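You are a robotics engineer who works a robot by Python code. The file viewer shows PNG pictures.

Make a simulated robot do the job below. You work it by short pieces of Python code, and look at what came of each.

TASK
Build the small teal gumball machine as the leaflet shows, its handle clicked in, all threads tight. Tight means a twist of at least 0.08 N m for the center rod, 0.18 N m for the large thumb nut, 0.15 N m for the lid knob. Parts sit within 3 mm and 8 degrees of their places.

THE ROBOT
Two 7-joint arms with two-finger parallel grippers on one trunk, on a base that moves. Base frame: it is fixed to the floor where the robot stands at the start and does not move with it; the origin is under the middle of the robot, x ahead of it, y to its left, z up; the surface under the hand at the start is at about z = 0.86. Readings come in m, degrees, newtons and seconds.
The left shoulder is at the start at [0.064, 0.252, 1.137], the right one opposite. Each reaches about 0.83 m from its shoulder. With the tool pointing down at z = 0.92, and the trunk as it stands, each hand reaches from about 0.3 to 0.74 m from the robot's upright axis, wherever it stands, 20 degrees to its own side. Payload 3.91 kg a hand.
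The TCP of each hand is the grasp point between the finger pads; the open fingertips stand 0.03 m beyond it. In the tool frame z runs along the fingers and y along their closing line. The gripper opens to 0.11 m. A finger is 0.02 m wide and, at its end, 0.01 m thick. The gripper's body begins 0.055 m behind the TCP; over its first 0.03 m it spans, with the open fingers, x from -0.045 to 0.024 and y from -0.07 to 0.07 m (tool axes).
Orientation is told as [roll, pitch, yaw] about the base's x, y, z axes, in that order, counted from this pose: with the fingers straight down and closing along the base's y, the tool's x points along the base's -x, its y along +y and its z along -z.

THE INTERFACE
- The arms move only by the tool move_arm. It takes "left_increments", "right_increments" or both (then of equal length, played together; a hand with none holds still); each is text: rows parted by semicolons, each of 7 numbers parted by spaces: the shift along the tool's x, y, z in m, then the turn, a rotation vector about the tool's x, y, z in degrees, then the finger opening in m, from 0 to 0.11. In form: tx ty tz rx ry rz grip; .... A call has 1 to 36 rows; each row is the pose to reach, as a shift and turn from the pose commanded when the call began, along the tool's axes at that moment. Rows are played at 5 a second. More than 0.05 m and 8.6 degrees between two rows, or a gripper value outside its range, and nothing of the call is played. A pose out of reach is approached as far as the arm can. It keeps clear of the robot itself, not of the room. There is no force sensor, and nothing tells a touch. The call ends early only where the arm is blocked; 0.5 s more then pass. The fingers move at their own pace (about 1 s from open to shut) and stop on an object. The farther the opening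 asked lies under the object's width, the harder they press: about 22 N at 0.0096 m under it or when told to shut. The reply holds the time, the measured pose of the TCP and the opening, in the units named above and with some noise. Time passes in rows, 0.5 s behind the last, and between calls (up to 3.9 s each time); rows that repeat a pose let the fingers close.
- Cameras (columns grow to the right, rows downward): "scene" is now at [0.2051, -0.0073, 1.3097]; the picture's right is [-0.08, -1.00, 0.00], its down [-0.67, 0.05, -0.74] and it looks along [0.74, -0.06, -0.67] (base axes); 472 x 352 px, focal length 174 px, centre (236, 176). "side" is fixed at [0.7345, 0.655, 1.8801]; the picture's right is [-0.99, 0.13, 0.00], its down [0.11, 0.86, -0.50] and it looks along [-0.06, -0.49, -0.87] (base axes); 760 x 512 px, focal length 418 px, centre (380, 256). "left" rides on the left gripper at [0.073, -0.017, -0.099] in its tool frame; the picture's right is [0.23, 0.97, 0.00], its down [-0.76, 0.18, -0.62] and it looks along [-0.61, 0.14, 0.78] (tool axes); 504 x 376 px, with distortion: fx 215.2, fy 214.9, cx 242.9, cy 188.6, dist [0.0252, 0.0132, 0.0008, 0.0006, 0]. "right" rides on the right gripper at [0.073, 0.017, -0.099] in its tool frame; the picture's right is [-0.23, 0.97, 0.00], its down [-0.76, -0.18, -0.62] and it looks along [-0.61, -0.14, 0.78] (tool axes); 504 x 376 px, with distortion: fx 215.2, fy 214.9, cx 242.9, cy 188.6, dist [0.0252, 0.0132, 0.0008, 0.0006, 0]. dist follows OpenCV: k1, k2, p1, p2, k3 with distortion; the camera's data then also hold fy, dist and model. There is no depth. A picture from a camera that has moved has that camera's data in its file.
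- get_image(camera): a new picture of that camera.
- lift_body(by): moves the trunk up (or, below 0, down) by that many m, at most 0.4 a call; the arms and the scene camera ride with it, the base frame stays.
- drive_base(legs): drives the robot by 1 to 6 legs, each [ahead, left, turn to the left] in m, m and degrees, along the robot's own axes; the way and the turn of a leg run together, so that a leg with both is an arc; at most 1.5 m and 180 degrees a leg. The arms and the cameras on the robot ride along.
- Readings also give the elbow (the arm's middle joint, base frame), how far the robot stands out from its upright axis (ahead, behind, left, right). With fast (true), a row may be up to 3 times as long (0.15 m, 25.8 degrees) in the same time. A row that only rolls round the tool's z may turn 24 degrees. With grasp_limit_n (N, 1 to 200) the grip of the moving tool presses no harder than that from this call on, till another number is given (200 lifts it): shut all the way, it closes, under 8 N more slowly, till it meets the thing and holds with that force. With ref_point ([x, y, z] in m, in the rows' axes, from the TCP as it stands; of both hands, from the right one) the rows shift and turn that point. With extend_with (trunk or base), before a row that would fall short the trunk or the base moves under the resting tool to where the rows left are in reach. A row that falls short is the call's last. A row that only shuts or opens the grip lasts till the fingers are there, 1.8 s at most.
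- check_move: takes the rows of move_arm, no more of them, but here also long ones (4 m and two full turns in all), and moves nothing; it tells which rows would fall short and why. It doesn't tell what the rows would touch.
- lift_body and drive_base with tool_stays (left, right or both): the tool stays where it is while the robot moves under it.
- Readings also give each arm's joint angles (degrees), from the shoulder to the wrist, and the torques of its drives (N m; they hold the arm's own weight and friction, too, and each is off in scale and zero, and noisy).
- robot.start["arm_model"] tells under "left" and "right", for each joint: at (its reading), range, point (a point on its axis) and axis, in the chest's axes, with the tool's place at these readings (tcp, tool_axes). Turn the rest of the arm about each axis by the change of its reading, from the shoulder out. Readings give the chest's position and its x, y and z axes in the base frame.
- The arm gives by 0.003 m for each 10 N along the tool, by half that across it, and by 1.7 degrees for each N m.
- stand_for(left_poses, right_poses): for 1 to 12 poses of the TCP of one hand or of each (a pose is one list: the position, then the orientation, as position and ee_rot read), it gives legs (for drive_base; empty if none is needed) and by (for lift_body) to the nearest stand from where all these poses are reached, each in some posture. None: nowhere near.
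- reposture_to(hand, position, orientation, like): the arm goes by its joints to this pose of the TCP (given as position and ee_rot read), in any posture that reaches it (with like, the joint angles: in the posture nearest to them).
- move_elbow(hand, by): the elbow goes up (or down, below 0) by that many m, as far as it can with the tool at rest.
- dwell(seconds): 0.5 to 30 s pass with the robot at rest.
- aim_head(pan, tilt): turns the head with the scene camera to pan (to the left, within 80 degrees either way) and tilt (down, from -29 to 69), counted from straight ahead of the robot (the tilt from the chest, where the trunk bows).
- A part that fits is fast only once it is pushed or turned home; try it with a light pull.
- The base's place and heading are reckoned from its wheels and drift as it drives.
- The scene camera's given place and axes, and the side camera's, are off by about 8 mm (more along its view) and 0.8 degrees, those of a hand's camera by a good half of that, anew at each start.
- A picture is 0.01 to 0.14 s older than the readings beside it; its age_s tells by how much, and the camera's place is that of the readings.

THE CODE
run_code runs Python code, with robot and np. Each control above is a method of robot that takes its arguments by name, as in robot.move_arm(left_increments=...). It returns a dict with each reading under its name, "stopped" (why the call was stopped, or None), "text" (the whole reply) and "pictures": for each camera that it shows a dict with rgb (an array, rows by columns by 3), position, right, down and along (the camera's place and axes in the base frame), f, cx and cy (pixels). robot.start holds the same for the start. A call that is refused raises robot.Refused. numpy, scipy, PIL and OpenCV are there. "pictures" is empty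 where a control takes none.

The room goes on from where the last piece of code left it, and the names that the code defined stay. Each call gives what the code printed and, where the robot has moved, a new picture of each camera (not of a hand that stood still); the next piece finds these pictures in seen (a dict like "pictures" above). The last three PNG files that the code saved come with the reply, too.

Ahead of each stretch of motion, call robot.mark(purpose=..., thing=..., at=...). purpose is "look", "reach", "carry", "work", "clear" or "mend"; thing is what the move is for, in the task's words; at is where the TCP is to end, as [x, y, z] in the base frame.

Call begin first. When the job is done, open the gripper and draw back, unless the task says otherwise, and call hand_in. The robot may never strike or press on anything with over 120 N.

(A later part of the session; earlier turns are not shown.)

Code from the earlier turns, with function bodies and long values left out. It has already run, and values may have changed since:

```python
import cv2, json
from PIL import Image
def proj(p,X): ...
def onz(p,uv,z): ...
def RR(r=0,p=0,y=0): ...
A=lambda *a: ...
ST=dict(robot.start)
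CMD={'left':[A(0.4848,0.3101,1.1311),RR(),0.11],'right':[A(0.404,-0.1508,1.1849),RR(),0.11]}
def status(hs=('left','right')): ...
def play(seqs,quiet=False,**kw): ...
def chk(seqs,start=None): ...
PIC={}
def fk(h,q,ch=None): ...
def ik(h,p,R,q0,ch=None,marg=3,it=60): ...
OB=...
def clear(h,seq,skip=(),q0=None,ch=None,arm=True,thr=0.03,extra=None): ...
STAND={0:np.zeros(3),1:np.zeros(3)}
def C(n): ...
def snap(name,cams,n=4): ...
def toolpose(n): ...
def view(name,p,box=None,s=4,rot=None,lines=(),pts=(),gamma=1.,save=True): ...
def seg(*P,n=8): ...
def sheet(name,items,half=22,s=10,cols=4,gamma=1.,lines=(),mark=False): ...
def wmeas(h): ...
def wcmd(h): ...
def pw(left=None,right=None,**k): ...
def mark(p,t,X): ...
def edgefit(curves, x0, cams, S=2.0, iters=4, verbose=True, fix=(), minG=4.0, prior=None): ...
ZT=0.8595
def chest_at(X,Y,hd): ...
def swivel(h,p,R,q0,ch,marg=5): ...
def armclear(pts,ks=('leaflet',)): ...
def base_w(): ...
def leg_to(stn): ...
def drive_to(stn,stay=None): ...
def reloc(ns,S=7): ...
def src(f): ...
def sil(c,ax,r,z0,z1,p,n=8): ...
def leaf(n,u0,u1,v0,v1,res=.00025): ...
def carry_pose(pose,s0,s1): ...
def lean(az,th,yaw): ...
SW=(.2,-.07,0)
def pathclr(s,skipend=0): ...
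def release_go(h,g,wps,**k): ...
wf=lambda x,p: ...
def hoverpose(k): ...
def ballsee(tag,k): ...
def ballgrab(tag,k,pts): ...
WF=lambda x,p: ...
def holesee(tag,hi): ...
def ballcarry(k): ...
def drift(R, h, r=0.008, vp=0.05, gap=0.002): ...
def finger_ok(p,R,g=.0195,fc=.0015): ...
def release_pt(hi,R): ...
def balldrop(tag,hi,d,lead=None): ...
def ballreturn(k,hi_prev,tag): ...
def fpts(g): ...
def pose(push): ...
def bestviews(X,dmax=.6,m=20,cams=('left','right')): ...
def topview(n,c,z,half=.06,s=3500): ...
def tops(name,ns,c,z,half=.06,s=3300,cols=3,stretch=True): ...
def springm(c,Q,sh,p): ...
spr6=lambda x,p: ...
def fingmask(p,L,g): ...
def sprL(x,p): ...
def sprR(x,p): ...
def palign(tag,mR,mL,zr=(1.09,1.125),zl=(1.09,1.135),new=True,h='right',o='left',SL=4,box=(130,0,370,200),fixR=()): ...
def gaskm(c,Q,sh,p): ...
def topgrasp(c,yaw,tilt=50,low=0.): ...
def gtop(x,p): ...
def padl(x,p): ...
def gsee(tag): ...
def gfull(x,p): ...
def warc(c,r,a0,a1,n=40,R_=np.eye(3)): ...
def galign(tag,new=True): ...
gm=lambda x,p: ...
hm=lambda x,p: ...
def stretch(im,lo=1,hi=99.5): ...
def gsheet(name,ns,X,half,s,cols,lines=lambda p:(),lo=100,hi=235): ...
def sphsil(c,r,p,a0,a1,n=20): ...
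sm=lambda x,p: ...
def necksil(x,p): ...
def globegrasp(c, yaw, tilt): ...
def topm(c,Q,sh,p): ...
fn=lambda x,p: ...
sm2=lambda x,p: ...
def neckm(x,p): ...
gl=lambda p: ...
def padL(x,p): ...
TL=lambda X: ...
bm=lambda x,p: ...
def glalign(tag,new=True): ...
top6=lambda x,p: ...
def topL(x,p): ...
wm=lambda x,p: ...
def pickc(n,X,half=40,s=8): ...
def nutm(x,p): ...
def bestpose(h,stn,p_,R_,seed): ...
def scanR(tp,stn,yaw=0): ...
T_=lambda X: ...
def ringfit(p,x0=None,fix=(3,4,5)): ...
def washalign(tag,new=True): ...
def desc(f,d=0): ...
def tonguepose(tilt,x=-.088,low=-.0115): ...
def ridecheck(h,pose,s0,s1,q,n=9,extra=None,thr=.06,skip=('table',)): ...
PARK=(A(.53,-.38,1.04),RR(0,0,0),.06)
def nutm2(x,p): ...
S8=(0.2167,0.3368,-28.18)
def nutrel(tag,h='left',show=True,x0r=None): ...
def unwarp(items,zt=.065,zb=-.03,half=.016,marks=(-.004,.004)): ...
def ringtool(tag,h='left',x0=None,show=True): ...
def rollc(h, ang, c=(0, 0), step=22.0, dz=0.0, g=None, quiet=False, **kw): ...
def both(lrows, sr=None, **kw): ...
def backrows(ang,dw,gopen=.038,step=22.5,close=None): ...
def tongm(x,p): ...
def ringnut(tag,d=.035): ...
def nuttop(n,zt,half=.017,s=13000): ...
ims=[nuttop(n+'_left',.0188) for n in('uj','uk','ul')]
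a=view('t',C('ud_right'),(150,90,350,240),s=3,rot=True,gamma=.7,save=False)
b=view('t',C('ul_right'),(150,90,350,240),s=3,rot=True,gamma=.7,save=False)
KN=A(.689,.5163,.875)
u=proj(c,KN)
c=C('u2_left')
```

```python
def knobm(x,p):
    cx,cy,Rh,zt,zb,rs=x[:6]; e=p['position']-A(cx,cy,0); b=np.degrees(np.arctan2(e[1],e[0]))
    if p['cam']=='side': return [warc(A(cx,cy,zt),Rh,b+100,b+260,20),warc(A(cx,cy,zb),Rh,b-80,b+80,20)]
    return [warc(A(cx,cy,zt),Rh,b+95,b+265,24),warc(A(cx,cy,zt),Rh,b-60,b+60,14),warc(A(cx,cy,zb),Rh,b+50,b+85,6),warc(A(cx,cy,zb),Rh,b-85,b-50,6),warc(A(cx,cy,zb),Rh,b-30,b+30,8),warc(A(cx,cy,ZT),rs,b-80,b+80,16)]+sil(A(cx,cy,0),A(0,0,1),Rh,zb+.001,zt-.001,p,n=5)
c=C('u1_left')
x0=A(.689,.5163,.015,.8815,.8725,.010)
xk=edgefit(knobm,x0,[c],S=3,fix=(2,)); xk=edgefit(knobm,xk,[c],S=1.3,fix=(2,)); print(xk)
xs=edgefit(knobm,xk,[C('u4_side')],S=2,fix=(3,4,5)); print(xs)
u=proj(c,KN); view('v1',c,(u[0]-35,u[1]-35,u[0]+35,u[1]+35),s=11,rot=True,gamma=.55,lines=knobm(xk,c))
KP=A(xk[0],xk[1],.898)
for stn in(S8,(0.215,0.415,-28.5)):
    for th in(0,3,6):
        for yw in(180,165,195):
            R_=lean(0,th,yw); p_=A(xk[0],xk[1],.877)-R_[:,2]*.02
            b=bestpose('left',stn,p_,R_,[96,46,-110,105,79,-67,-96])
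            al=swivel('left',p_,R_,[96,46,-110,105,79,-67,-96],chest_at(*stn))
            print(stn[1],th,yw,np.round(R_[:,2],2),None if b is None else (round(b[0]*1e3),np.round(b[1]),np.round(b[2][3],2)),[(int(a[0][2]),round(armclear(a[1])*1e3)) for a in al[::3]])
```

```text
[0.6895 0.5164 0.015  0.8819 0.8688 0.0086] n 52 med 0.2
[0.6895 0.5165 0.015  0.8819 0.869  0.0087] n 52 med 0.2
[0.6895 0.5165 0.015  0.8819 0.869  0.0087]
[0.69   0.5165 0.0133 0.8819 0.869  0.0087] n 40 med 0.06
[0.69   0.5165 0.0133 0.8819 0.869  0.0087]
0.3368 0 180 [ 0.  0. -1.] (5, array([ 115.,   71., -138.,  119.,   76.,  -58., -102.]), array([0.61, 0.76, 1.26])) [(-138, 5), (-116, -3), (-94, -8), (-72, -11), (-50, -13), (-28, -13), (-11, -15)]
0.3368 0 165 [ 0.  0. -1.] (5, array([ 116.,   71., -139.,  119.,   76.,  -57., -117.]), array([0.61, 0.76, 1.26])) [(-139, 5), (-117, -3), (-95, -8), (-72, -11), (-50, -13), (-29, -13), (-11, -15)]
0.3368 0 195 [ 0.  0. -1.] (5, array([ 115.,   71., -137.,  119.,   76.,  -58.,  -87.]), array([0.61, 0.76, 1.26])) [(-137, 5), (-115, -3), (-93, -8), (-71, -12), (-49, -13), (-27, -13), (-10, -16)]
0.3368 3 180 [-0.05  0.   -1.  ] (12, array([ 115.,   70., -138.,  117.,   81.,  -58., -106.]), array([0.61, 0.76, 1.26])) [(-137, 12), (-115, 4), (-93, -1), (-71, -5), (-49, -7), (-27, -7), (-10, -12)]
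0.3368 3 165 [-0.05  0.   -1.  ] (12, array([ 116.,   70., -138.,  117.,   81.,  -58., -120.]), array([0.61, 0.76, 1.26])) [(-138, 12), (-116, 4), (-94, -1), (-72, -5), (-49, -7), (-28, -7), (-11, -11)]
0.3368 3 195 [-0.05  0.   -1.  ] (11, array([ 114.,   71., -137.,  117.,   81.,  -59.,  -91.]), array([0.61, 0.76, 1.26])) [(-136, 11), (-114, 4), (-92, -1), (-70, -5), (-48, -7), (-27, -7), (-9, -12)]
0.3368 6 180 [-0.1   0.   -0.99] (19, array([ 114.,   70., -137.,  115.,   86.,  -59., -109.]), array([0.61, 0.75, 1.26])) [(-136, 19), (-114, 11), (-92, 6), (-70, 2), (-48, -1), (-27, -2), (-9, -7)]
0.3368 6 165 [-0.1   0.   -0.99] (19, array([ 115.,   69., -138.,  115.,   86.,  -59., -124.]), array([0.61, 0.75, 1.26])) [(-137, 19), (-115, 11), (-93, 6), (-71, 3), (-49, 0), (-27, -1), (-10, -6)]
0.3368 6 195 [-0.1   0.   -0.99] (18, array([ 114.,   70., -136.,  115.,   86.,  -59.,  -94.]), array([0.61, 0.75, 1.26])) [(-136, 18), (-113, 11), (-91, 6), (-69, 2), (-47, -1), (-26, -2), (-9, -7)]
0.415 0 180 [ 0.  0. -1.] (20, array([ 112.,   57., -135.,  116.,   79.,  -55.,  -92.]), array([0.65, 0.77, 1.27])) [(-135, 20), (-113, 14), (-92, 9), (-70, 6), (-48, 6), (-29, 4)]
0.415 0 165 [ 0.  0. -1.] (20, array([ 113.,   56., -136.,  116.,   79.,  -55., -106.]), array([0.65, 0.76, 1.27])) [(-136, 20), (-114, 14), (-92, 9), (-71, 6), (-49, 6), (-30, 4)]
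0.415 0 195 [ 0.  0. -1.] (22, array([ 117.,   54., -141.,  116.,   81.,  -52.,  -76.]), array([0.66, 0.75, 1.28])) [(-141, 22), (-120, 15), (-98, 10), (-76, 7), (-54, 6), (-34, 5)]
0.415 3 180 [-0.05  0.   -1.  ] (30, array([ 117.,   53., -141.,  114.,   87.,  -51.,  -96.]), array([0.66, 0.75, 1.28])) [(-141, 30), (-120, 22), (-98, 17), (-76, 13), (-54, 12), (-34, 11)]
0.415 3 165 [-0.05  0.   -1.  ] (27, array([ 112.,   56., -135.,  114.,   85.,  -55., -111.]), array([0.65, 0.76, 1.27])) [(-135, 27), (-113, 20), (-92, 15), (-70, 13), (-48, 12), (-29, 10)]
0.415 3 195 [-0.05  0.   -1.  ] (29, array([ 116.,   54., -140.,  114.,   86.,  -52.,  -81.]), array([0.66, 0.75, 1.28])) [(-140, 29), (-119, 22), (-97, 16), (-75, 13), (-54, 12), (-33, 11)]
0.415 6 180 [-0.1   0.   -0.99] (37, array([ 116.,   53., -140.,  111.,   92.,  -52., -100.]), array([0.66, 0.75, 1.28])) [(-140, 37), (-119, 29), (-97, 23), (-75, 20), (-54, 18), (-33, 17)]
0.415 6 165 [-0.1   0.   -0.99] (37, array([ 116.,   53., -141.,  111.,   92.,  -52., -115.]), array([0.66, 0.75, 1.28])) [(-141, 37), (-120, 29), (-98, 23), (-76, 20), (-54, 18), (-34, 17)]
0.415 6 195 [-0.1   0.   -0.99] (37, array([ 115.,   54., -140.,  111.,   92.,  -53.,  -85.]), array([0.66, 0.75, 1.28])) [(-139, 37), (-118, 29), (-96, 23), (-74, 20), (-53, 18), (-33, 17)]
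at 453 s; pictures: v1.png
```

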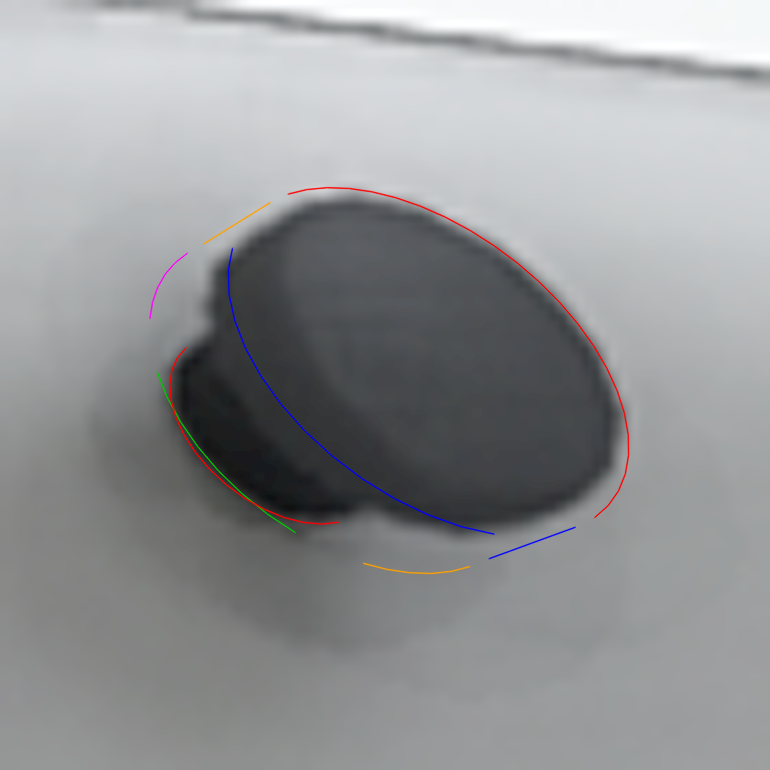

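```python
c=C('u1_left')
xk=edgefit(knobm,A(.6895,.5165,.013,.8819,.873,.008),[c],S=2.,fix=()); xk=edgefit(knobm,xk,[c],S=1.2); print(xk)
view('v3',c,(u[0]-35,u[1]-35,u[0]+35,u[1]+35),s=9,rot=True,gamma=.55,lines=knobm(xk,c))
st=PIC['u2_side']['st']; qn=np.array(st['left_joint angles']); pts=fk('left',qn,chest_at(*S8))[2]; print(pts)
def armlines(pts,p,r=.055):
    L=[]
    for a,b in((pts[3],pts[5]),(pts[1],pts[3])):
        ax=(b-a)/np.linalg.norm(b-a); L+=sil(a,ax,r,0,np.linalg.norm(b-a),p)+[seg(a,b)]
    return L
edge=[seg(A(.603,.177,1.125),A(.603,.6,1.125))]
c=C('u2_side'); view('v1',c,(300,250,600,512),s=3,lines=armlines(pts,c)+edge)
c=C('u2_scene'); view('v2',c,(0,150,260,300),s=4,lines=armlines(pts,c)[:3]+edge)
```

```text
[0.6895 0.5164 0.0137 0.8837 0.876  0.0086] n 71 med 0.1
[0.6895 0.5163 0.0137 0.8837 0.8761 0.0086] n 70 med 0.09
[0.6895 0.5163 0.0137 0.8837 0.8761 0.0086]
[[0.3172 0.4878 1.2473]
 [0.3501 0.5496 1.2472]
 [0.4445 0.5817 1.2415]
 [0.6728 0.6305 1.2162]
 [0.7026 0.5408 1.1758]
 [0.7032 0.3461 1.1002]
 [0.7034 0.3463 1.0452]]
at 453 s; pictures: v3.png, v1.png, v2.png
```

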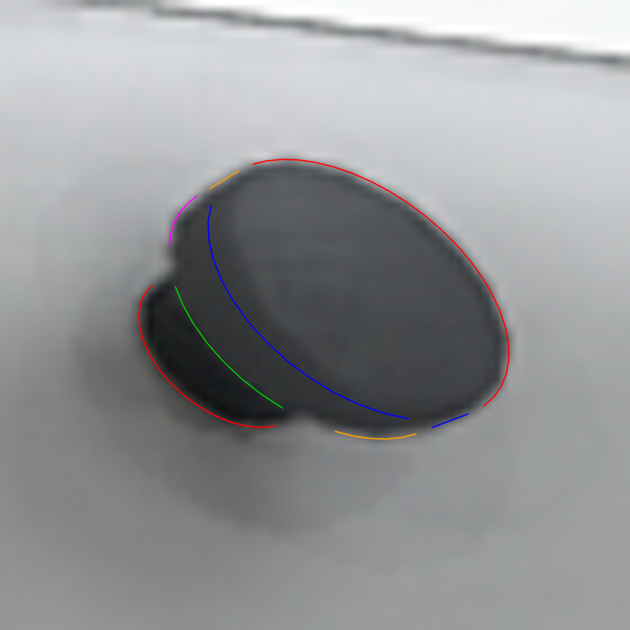

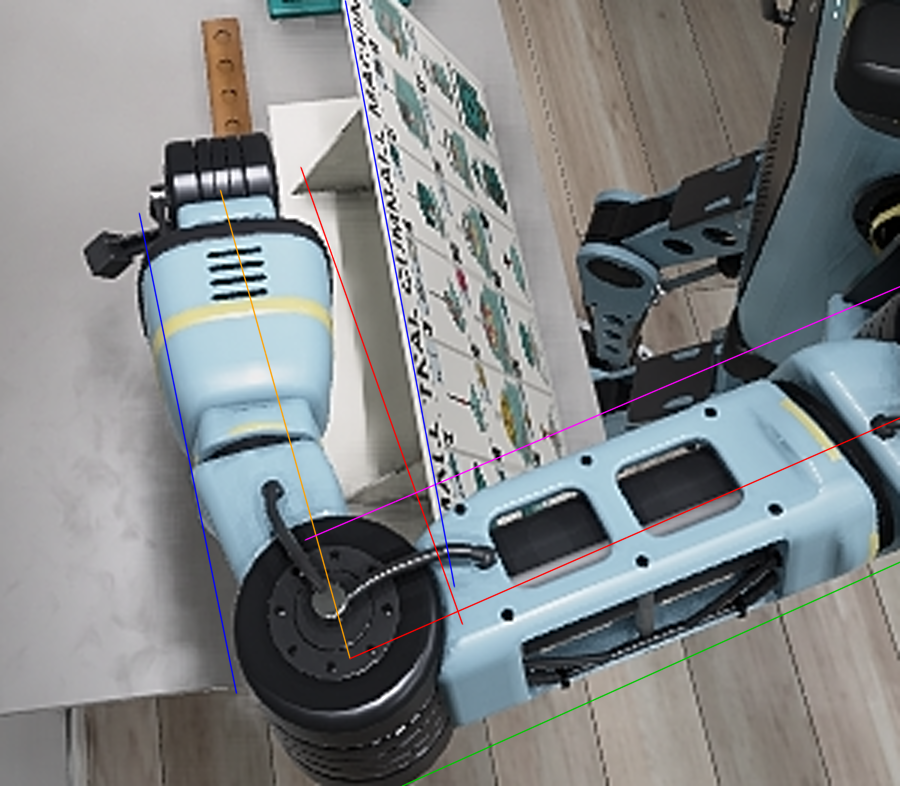

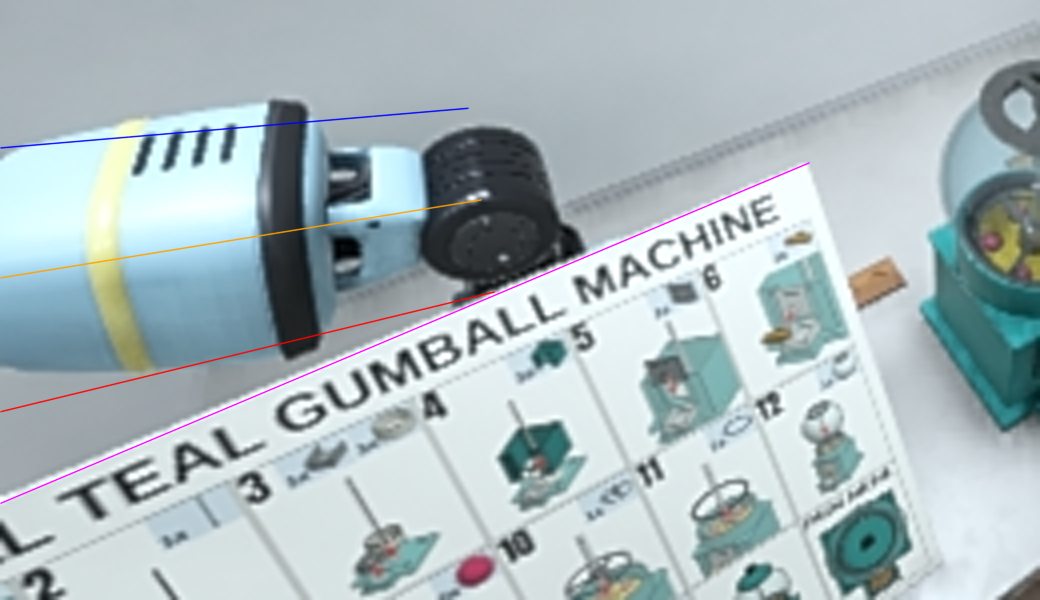

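```python
SK=(0.215,0.415,-28.5); KC=A(xk[0],xk[1],xk[3])
def foreclear(q,ch):
    p_,R_,pts,ax=fk('left',q,ch); a=(pts[4]-pts[5]); a/=np.linalg.norm(a); b=ax[5]-a*(ax[5]@a); b/=np.linalg.norm(b); c_=np.cross(a,b)
    E=np.r_[seg(A(.603,.177,1.125),A(.603,.6,1.125),n=90),seg(A(.603,.6,1.125),A(.52,.6,.87),n=60)]-pts[5]
    s_=np.abs(E@a-.135)-.07; u_=np.abs(E@b)-.028; v_=np.abs(E@c_)-.028
    d2=np.hypot(np.maximum(u_,0),np.maximum(v_,0))-.03
    return np.hypot(np.maximum(d2,0),np.maximum(s_,0)).min()
Rk=RR(0,0,181)
hovK=carry_pose((A(KC[0],KC[1],1.19),Rk,.045),SK,S8); print(hovK[0])
p,R=wcmd('left')
wl=[(p+A(0,0,.045),R,.04,.02),(A(.63,.14,1.215),R,.045),(hovK[0],hovK[1],.045)]
pr,Rr=wcmd('right'); prk=carry_pose(PARK,SW,S8); print(prk[0])
wr=[(pr-Rr[:,2]*.04,Rr,.085,.02),(A(.40,-.01,1.0),RR(0,-15,-10),.085),(prk[0],prk[1],.085)]
st0={h:[CMD[h][0],CMD[h][1],g] for h,g in(('left',.038),('right',.082))}
s=pw(left=wl,right=wr,start=st0); print(len(s['left']),chk(s)); ql=clear('left',s['left'],thr=.045,skip=('nut',)); qr=clear('right',s['right'],thr=.03)
ridecheck('left',hovK,S8,SK,ql); ridecheck('right',(prk[0],prk[1],.085),S8,SK,qr)
chK=chest_at(*SK); q=ql
for z in np.arange(1.19,.895,-.02):
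    q,e,pts=ik('left',A(KC[0],KC[1],z),Rk,q,chK); print(round(z,2),np.round(q),round(armclear(pts)*1e3),round(foreclear(q,chK)*1e3))
print('nut pose check',foreclear(qn,chest_at(*S8)))
```

```text
[0.6906 0.4408 1.19  ]
[ 0.3612 -0.0923  1.04  ]
16 every row is in reach
left 16 rows; near: {'finger-topring': (9, 0), 'finger-globe': (13, 0), 'finger-rod': (14, 0)} q [ 116.   65.  -83.  118.  105. -105.  -95.]
right 16 rows; near: {'finger-table': (7, 0), 'finger-base': (13, 0), 'finger-chute': (18, 3), 'body-guide': (19, 0), 'body-handle': (19, 0), 'finger-mbody': (24, 0), 'finger-handle': (24, 5), 'body-hopper': (24, 0), 'body-mbody': (28, 0)} q [ 120.   70. -116.  132.  -90.   80. -120.]
left ride {} end [0.69  0.516 1.19 ]
right ride {} end [ 0.357 -0.015  1.04 ]
1.19 [ 116.   65.  -83.  118.  105. -105.  -95.] 158 170
1.17 [ 114.   66.  -84.  120.  103. -103.  -95.] 157 157
1.15 [ 112.   67.  -85.  121.  101. -100.  -96.] 144 144
1.13 [109.  67. -86. 122.  99. -98. -96.] 132 130
1.11 [107.  68. -88. 122.  97. -96. -96.] 119 115
1.09 [105.  68. -89. 123.  94. -93. -96.] 105 100
1.07 [103.  68. -90. 123.  92. -91. -96.] 92 86
1.05 [101.  68. -92. 123.  89. -89. -96.] 78 71
1.03 [ 99.  68. -93. 123.  87. -86. -96.] 65 57
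1.01 [ 97.  68. -94. 123.  84. -84. -96.] 52 44
0.99 [ 95.  68. -96. 122.  82. -82. -95.] 40 33
0.97 [ 93.  67. -97. 121.  80. -79. -95.] 29 24
0.95 [ 91.  66. -98. 120.  78. -77. -95.] 20 19
0.93 [ 89.  65. -99. 119.  76. -75. -95.] 14 19
0.91 [  87.   64. -101.  117.   74.  -72.  -95.] 11 19
nut pose check 0.04187923247659667
at 453 s; pictures: scene, side
```

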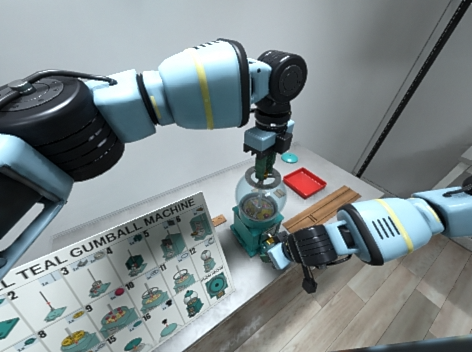

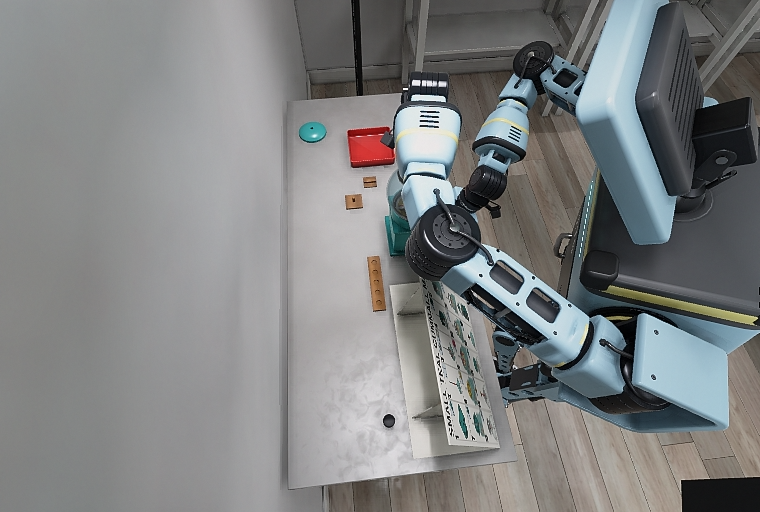

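```python
mark('clear','thumb nut',p+A(0,0,.045))
play({h:[tuple(st0[h]),tuple(st0[h])] for h in st0},quiet=True)
play({h:s[h][:5] for h in s},quiet=True) if False else None
play(s); snap('k0',['scene','side','left'],n=4)
```

```text
left pos [0.6918 0.4359 1.1902] rot [-0.2, -0.2, -178.5] grip 0.0446 | err mm [0.5 0.3 0.2] deg [ 0.19  0.21 -0.  ]
   q [116.1, 65.5, -83.5, 117.9, 105.6, -105.1, -95.9] tau [13.2, -4.23, 6.25, -2.04, -0.07, -0.11, -0.13] elbow [0.6271, 0.7252, 1.2951]
right pos [ 0.3655 -0.0981  1.04  ] rot [-0.1, -0.2, -27.7] grip 0.0843 | err mm [1.9 0.4 0. ] deg [-0.18 -0.13  0.3 ]
   q [117.6, 70.3, -112.2, 131.8, -90.3, 81.6, -119.7] tau [9.26, -3.66, 7.32, 0.48, -0.07, -0.15, 0.08] elbow [0.0931, -0.2337, 1.2763]
   t 457.8 base [0.2177, 0.33, -28.0] chest [0.215, 0.3292, 1.2513] trunk [-0.498, 0.016]
at 458 s; pictures: scene, right, left, side
```

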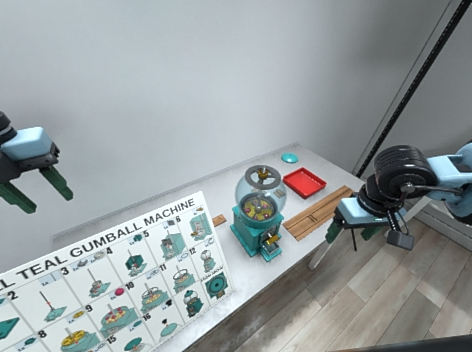

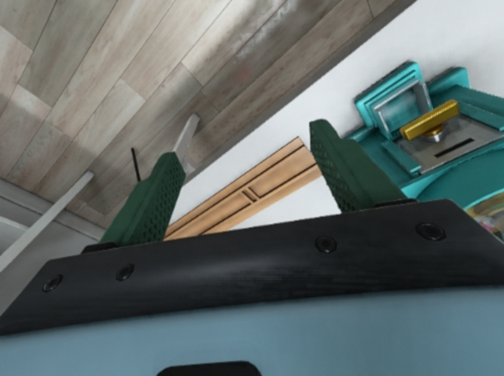

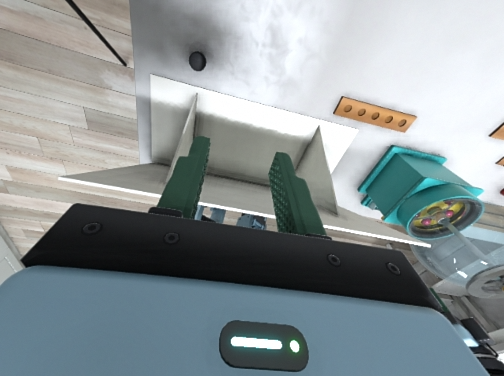

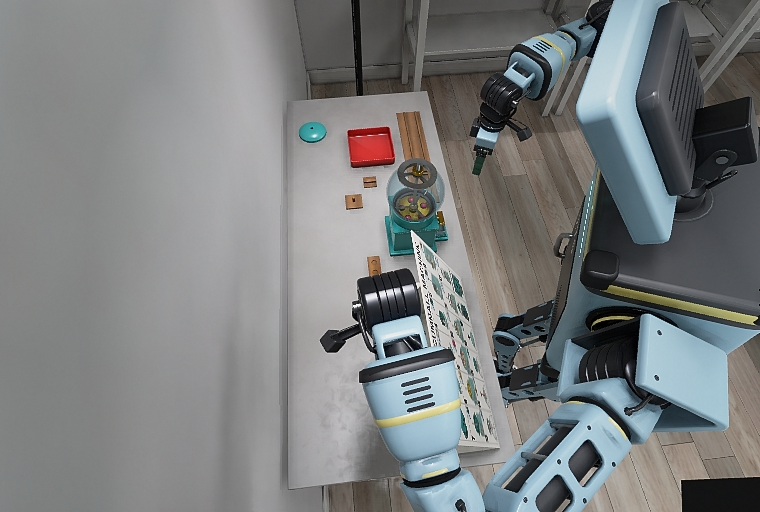

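```python
E=A(.62,.84,1.25); bv=bestviews(E,2.0); print(bv[:12])
ns=[b[1] for b in bv if 'scene' in b[1]][:2]+[b[1] for b in bv if 'scene' not in b[1]][:2]
ims=[]
for n in ns:
    c=C(n); h_,w_=c['rgb'].shape[:2]; im=view('t',c,(0,0,w_,h_),s=1,rot=c['cam'] in('left','right'),pts=[E],lines=[seg(A(.62,.84,0),E)],save=False); im=cv2.resize(im,(600,448)); cv2.putText(im,n,(4,14),0,.5,(255,0,255),1); ims.append(im)
while len(ims)<4: ims.append(ims[0]*0)
Image.fromarray(np.concatenate([np.concatenate(ims[:2],1),np.concatenate(ims[2:],1)],0)).save('v1.png')
print({k:np.round(v,3) for k,v in STAND.items()}); print(sorted({(tuple(p['st']['robot x, y, heading'])) for p in PIC.values() if 'st' in p},key=lambda t:-t[1])[:8])
```

```text
[(0.911, 'p2_right', [420.0, 207.0], -2), (0.912, 'p3_right', [421.0, 208.0], -2), (0.915, 'p4_right', [422.0, 213.0], -3)]
{0: array([0., 0., 0.]), 1: array([0.001, 0.   , 0.001]), 2: array([ 0.002,  0.003, -0.   ]), 3: array([ 0.002, -0.   ,  0.001]), 4: array([-0.   ,  0.002, -0.002]), 5: array([-0.003,  0.001,  0.001]), 6: array([-0.001,  0.004,  0.003]), 7: array([0.   , 0.003, 0.001]), 8: array([-0.002,  0.006, -0.003])}
[(0.217, 0.4172, -28.6), (0.2177, 0.3301, -28.0), (0.2177, 0.33, -28.0), (0.2176, 0.3298, -28.0), (0.2006, 0.2968, -19.9), (0.2005, 0.2967, -19.9), (0.2304, 0.1076, 17.9), (0.2304, 0.1074, 17.9)]
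at 458 s; pictures: v1.png
```

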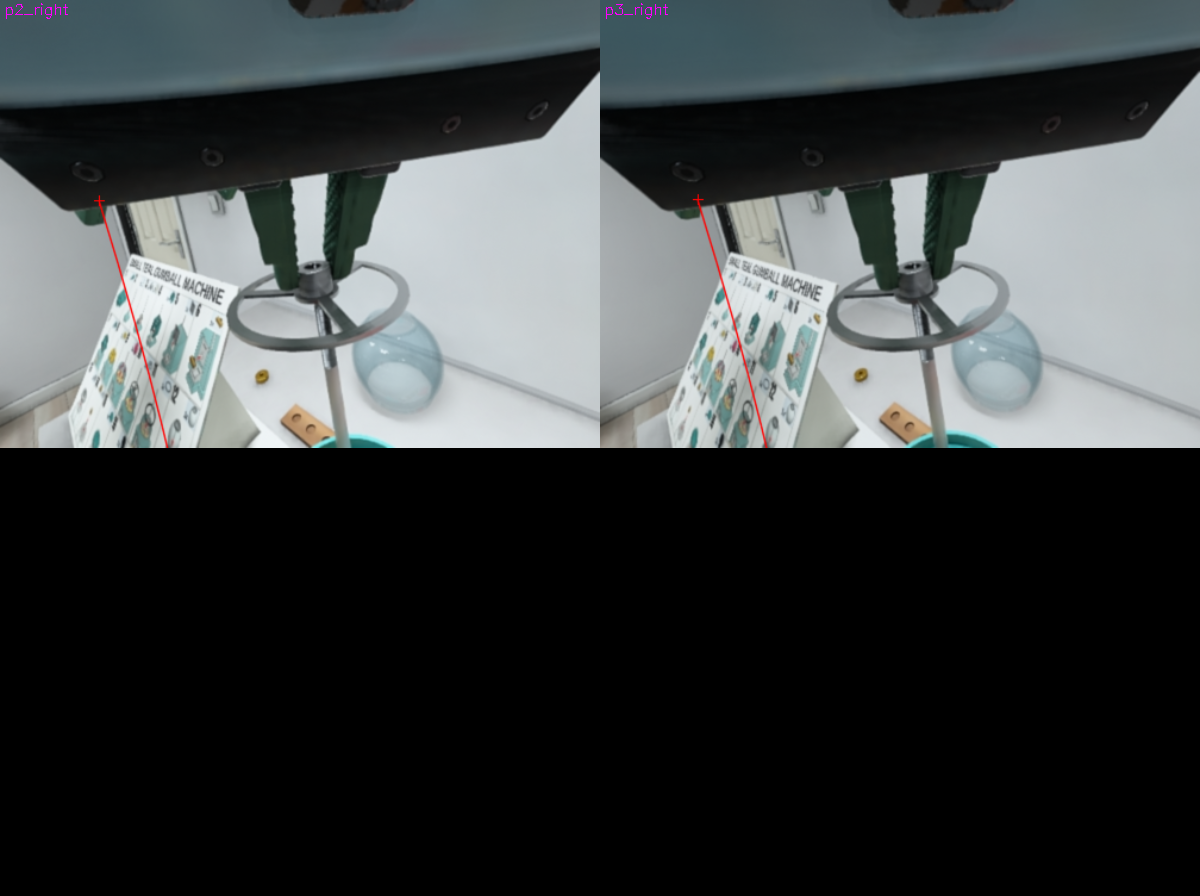

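```python
c=C('k0_left'); print([np.round(onz(c,uv,0.),2) for uv in((67,0),(128,66))],proj(c,c['position']-A(0,0,1)))
cand=[]
for n in PIC:
    c=C(n)
    for X in(A(.6,.9,.9),):
        if (X-c['position'])@c['along']>.1:
            uv=proj(c,X); h_,w_=c['rgb'].shape[:2]
            if 10<uv[0]<w_-10 and 10<uv[1]<h_-10 and (c['cam'] not in('left','right') or uv[1]<190): cand.append(n)
print(cand)
ns=[n for n in cand if 'scene' in n][:2]+['p2_right']+[n for n in cand if 'left' in n][-1:]
ims=[]
for n in ns:
    c=C(n); h_,w_=c['rgb'].shape[:2]; im=view('t',c,(0,0,w_,h_),s=2,rot=c['cam'] in('left','right'),lines=[seg(A(.62,.84,0),E)],save=False); im=cv2.resize(im,(700,522)); cv2.putText(im,n,(4,14),0,.5,(255,0,255),1); ims.append(im)
while len(ims)<4: ims.append(ims[0]*0)
Image.fromarray(np.concatenate([np.concatenate(ims[:2],1),np.concatenate(ims[2:],1)],0)).save('v1.png')
```

```text
[array([0.61, 1.21, 0.  ]), array([0.42, 0.99, 0.  ])] [242.2801  13.57  ]
['h3_scene', 'i0_right', 'i1_right', 'i4_right', 'i5_right', 'i6_right', 'i7_right', 'i8_right', 'i9_right', 'j4_right', 'j5_right', 'j6_right', 'k1_scene', 'k3_scene', 'k4_scene', 'k5_scene', 'k6_scene', 'k8_scene', 'k9_scene', 'k11_scene', 'k12_scene', 'd3_scene', 'p2_right', 'p3_right', 'p4_right', 'p5_right', 'p6_right']
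at 458 s; pictures: v1.png
```

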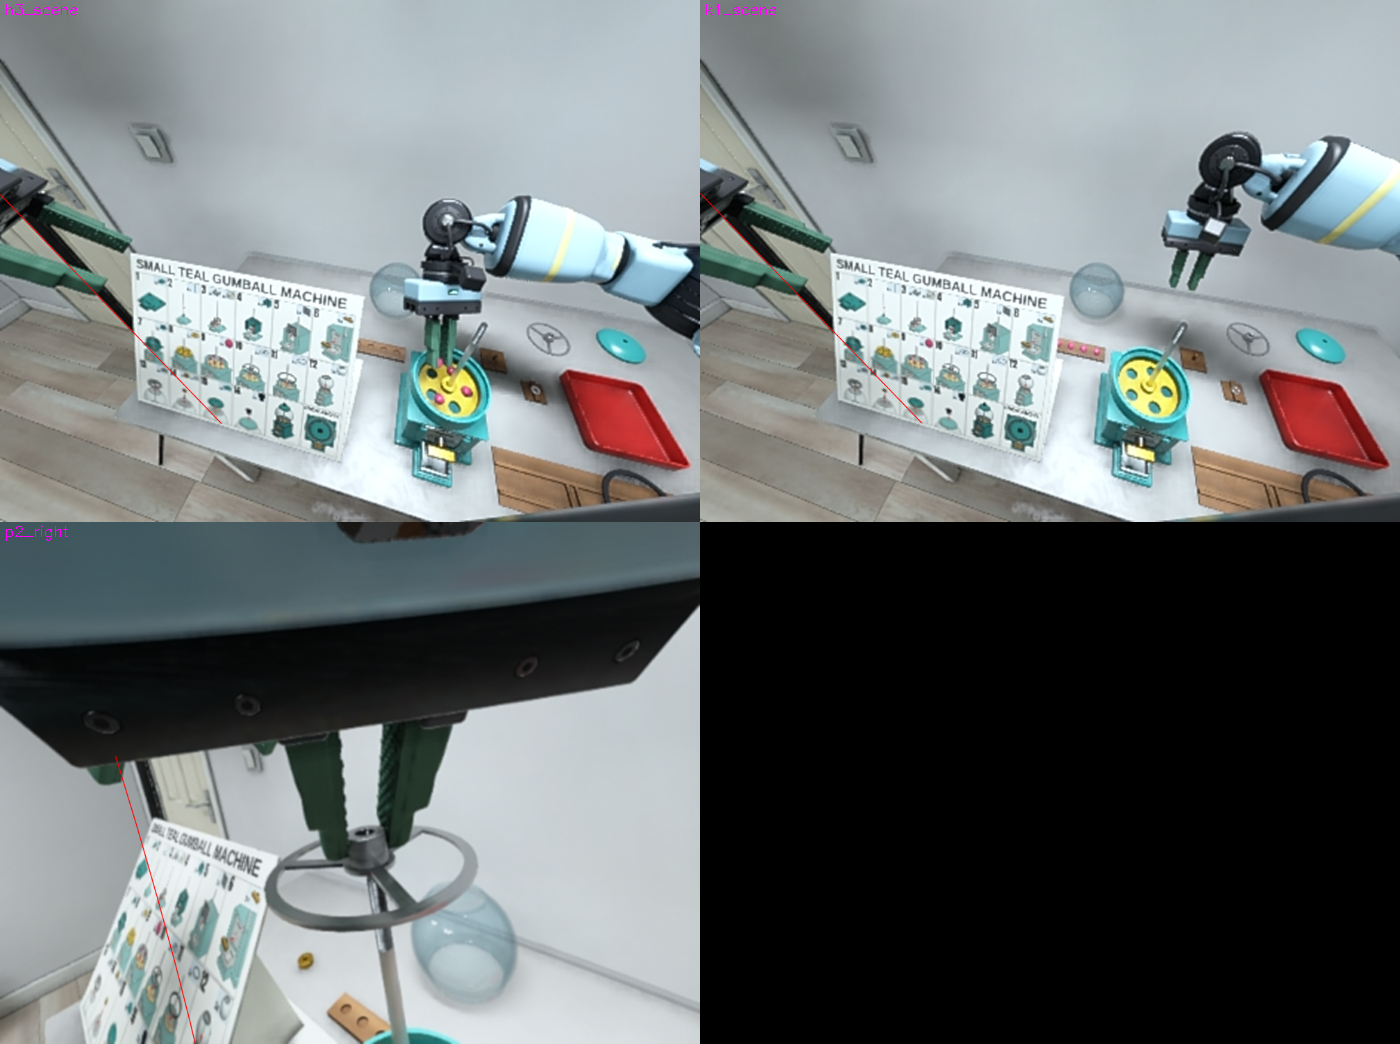

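```python
ns=['h3_scene','d3_scene','i0_right','i4_right','j4_right','p2_right']
ims=[]
for n in ns:
    c=C(n); 
    # panorama: bearing (deg, from +x to the left) against height angle
    az=np.radians(np.linspace(110,40,700)); el=np.radians(np.linspace(10,-40,400))
    D=np.stack([np.cos(el)[:,None]*np.cos(az)[None],np.cos(el)[:,None]*np.sin(az)[None],np.sin(el)[:,None]+0*az[None]],-1)
    uv=proj(c,c['position']+D.reshape(-1,3)).reshape(400,700,2).astype(np.float32); bad=(D@c['along'])<.3; uv[bad]=-10
    im=cv2.remap(c['rgb'].astype(np.uint8),uv[...,0],uv[...,1],cv2.INTER_LINEAR).copy()
    for a in range(40,111,10): k=int((110-a)/70*699); cv2.line(im,(k,385),(k,399),(255,0,0),1); cv2.putText(im,str(a),(min(k,675),382),0,.45,(255,0,0),1)
    cv2.putText(im,n,(4,14),0,.5,(255,0,255),1); ims.append(im); print(n,np.round(c['position'],3))
Image.fromarray(np.concatenate([np.concatenate(ims[i:i+2],1) for i in(0,2,4)],0)).save('v1.png')
```

```text
h3_scene [0.354 0.141 1.416]
d3_scene [0.354 0.141 1.416]
i0_right [ 0.491 -0.489  1.323]
i4_right [ 0.35  -0.108  1.323]
j4_right [ 0.456 -0.041  1.231]
p2_right [ 0.475 -0.06   1.225]
at 458 s; pictures: v1.png
```

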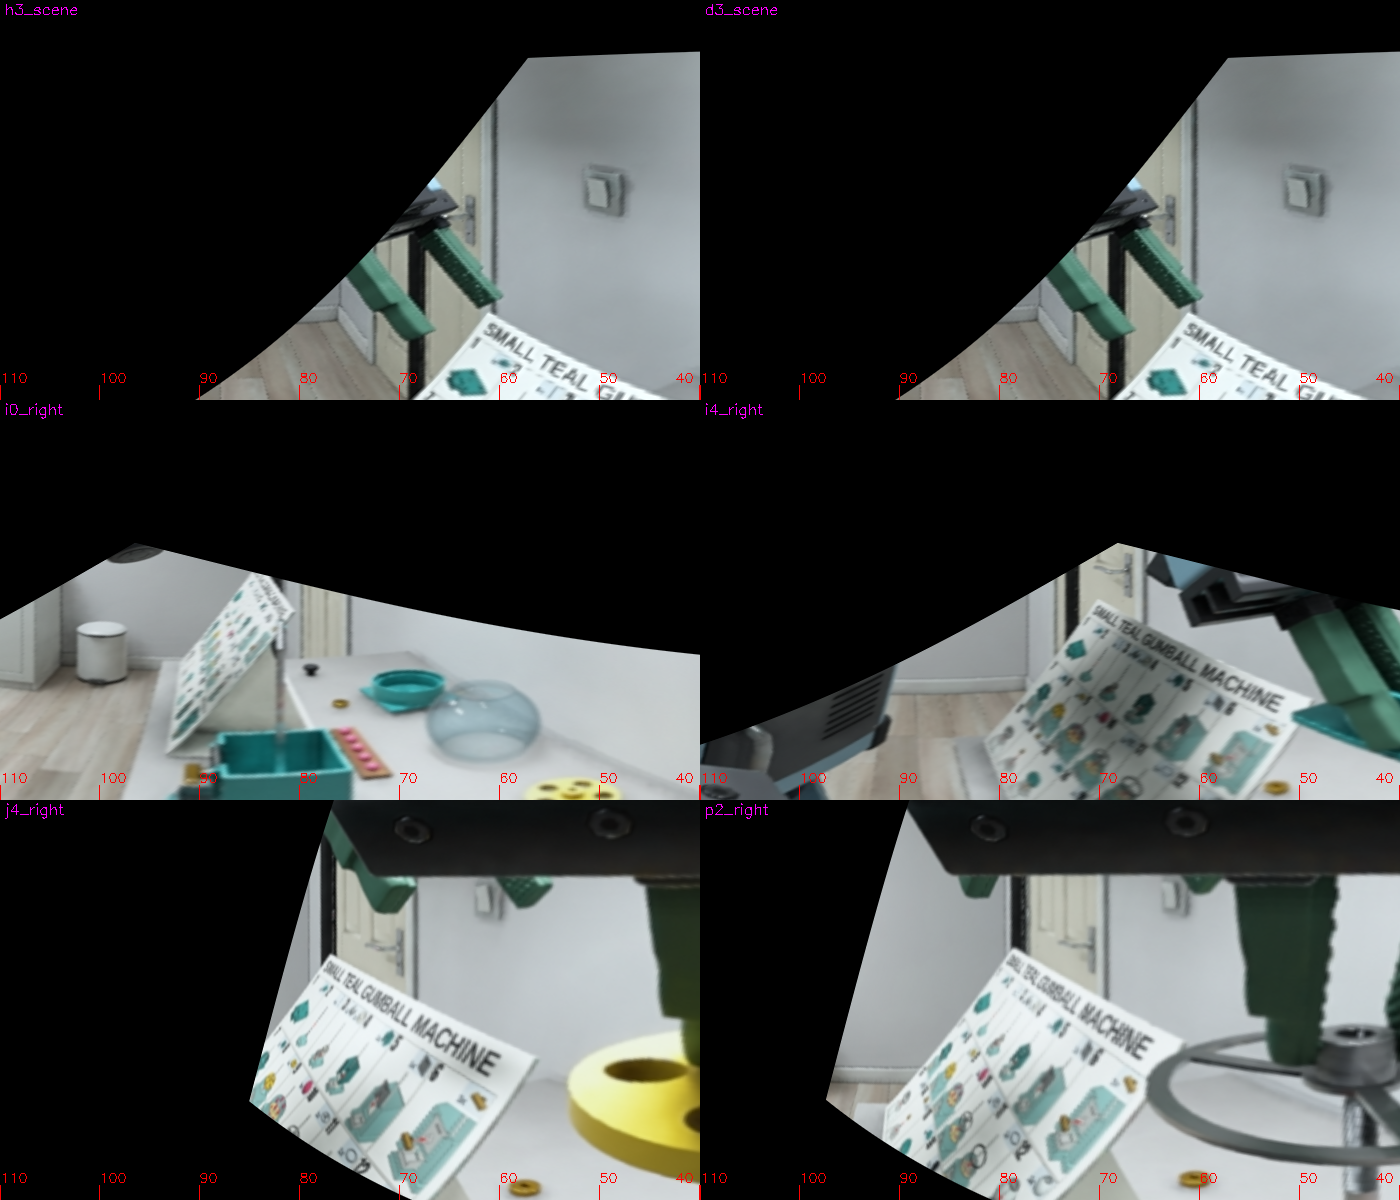

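```python
mark('reach','lid knob',A(KC[0],KC[1],1.19))
print(leg_to(SK)); r=drive_to((0.215,0.413,-28.4)); print(r['stopped']); status()
snap('n0',['scene','left','right'],n=4); reloc(['n0_scene','n0_left','n0_right']); print(base_w(),wcmd('left')[0],wmeas('left')[0])
```

```text
[-0.0387, 0.0681, -0.32]
drive None
left pos [0.6897 0.5121 1.189 ] rot [-0.2, -0.2, -178.6] grip 0.0446 | err mm [0. 0. 0.] deg [0. 0. 0.]
   q [116.1, 65.4, -83.5, 117.8, 105.6, -105.1, -95.8] tau [13.58, -3.03, 5.91, -1.86, -0.06, 0.02, -0.18] elbow [0.6243, 0.7986, 1.2945]
right pos [ 0.3623 -0.0223  1.0402] rot [-0.2, -0.3, -27.8] grip 0.0843 | err mm [0. 0. 0.] deg [0. 0. 0.]
   q [117.6, 70.3, -112.2, 131.8, -90.4, 81.6, -119.7] tau [9.04, -3.39, 7.53, 0.21, -0.08, -0.14, 0.09] elbow [0.0873, -0.1583, 1.2759]
   t 459.4 base [0.2172, 0.4008, -28.0] chest [0.2116, 0.4045, 1.2504] trunk [-0.499, 0.015]
None
left pos [0.6897 0.5121 1.189 ] rot [-0.2, -0.2, -178.6] grip 0.0446 | err mm [0. 0. 0.] deg [0. 0. 0.]
   q [116.1, 65.4, -83.5, 117.8, 105.6, -105.1, -95.8] tau [13.58, -3.03, 5.91, -1.86, -0.06, 0.02, -0.18] elbow [0.6243, 0.7986, 1.2945]
right pos [ 0.3623 -0.0223  1.0402] rot [-0.2, -0.3, -27.8] grip 0.0843 | err mm [0. 0. 0.] deg [0. 0. 0.]
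   q [117.6, 70.3, -112.2, 131.8, -90.4, 81.6, -119.7] tau [9.04, -3.39, 7.53, 0.21, -0.08, -0.14, 0.09] elbow [0.0873, -0.1583, 1.2759]
   t 459.4 base [0.2172, 0.4008, -28.0] chest [0.2116, 0.4045, 1.2504] trunk [-0.499, 0.015]
stand 9 [-2.7  5.5] -0.14 +- [0.7 0.5]
{'n0_right': (2, 0.6), 'n0_left': (3, 1.77), 'n0_scene': (35, 0.09)}
outl [('n0_left', 'lstand', 1.8), ('n0_left', 'strip_r', 2.0)]
(array([0.2154, 0.4071, 0.    ]), np.float64(-28.142977121748007)) [0.6882 0.5172 1.189 ] [0.6882 0.5172 1.189 ]
at 459 s; pictures: scene, right, left, side
```

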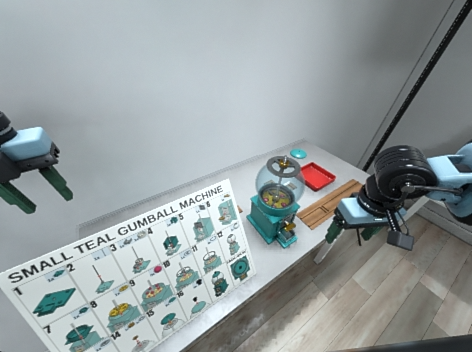

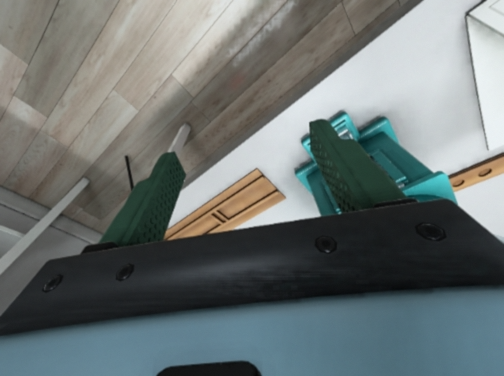

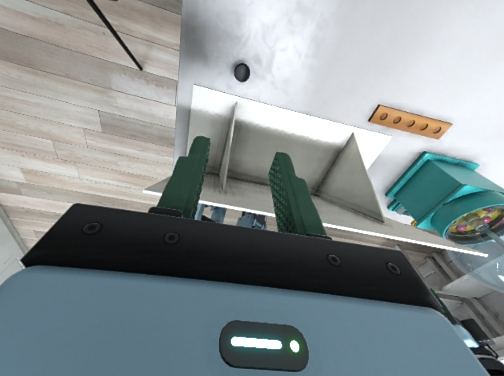

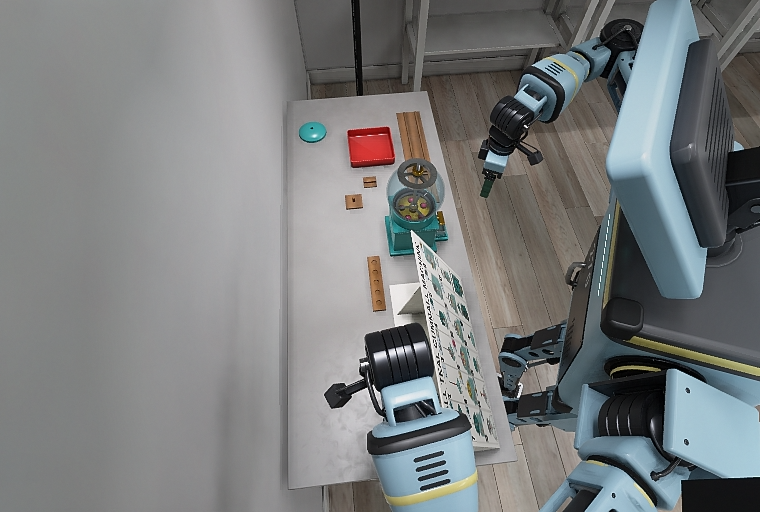

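```python
S9=(0.2154,0.4071,-28.14); chK=chest_at(*S9); q0=np.array(ST['left_joint angles']); p,R=wcmd('left')
c=C('n0_left'); xq=edgefit(knobm,xk,[c],S=2.5,fix=(2,3,4,5)); print(xq)
al=swivel('left',p,R,q0,chK)
for qa,pa in al:
    if qa[2]>-80: continue
    q=qa; worst=1; marg=99
    for z in np.r_[np.arange(1.17,.905,-.02),.903]:
        q,e,pts=ik('left',A(KC[0],KC[1],z),Rk,q,chK); worst=min(worst,foreclear(q,chK))
    print(np.round(qa),'elbow dz',round((pa[3][2]-al[[i for i,a in enumerate(al) if abs(a[0][2]-q0[2])<1][0]][1][3][2]),3),'->',np.round(q),round(armclear(pts)*1e3),round(worst*1e3))
```

```text
[0.6902 0.5177 0.0137 0.8837 0.8761 0.0086] n 72 med 0.1
[0.6902 0.5177 0.0137 0.8837 0.8761 0.0086]
[ 162.   56. -141.  118.  119.  -81. -106.] elbow dz 0.119 -> [ 119.   53. -144.  116.   83.  -50.  -91.] 21 26
[ 157.   59. -134.  118.  116.  -85. -104.] elbow dz 0.101 -> [ 119.   53. -144.  116.   83.  -50.  -91.] 21 26
[ 152.   61. -127.  118.  114.  -88. -102.] elbow dz 0.084 -> [ 117.   55. -141.  116.   82.  -53.  -91.] 21 25
[ 146.   63. -120.  118.  112.  -92. -101.] elbow dz 0.068 -> [ 113.   57. -135.  116.   80.  -56.  -92.] 19 24
[ 140.   64. -113.  118.  111.  -94. -100.] elbow dz 0.053 -> [ 109.   59. -129.  116.   79.  -60.  -93.] 17 22
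[ 134.   65. -105.  118.  109.  -97.  -99.] elbow dz 0.039 -> [ 104.   61. -122.  116.   77.  -63.  -93.] 15 21
[ 128.   65.  -98.  118.  108. -100.  -98.] elbow dz 0.026 -> [  98.   63. -116.  116.   76.  -66.  -94.] 13 20
[ 122.   66.  -91.  118.  107. -102.  -97.] elbow dz 0.013 -> [  93.   64. -109.  116.   75.  -69.  -95.] 11 19
[ 116.   66.  -84.  118.  106. -105.  -96.] elbow dz 0.0 -> [  87.   64. -101.  116.   73.  -71.  -96.] 9 18
at 459 s; pictures: none, as the robot has not moved
```

```python
tg=A(.6900,.5172,.975); s=pw(left=[(tg,Rk,.042,.035)]); print(chk(s)); clear('left',s['left'],thr=.045)
play(s); snap('n1',['left','side','scene'],n=5)
c=C('n1_left'); pt,Rt=toolpose('n1_left'); xq=edgefit(knobm,xq,[c],S=3,fix=(2,3,4,5),verbose=False); xq=edgefit(knobm,xq,[c],S=1.3,fix=(2,3,4,5)); print(pt,(A(xq[0],xq[1],xq[3])-pt)*1e3)
u=proj(c,KC); view('v1',c,(u[0]-35,u[1]-35,u[0]+35,u[1]+35),s=9,rot=True,gamma=.55,lines=knobm(xq,c))
view('v2',C('n1_side'),(320,340,520,512),s=5,lines=edge); print(foreclear(np.array(ST['left_joint angles']),chK))
```

```text
every row is in reach
left 9 rows; near: {'fore-leaflet': (31, 8), 'body-leaflet': (38, 4), 'wrist-leaflet': (39, 8)} q [ 94.  67. -97. 121.  81. -80. -97.]
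left pos [0.6921 0.5119 0.976 ] rot [-0.3, 0.4, -179.0] grip 0.0421 | err mm [ 0.6 -0.2  1. ] deg [ 0.31 -0.39 -0.14]
   q [93.2, 67.5, -96.1, 121.1, 80.2, -80.4, -96.4] tau [13.48, 0.96, 6.2, 0.96, -0.13, -0.03, -0.1] elbow [0.621, 0.8075, 1.2218]
   t 461.6 base [0.2173, 0.4009, -28.0] chest [0.2129, 0.4032, 1.2512] trunk [-0.499, 0.015]
[0.69   0.5174 0.0137 0.8837 0.8761 0.0086] n 68 med 0.17
[0.6907 0.5176 0.9748] [ -0.7184  -0.2213 -91.0919]
0.02422559461341109
at 462 s; pictures: scene, left, side, v1.png, v2.png
```

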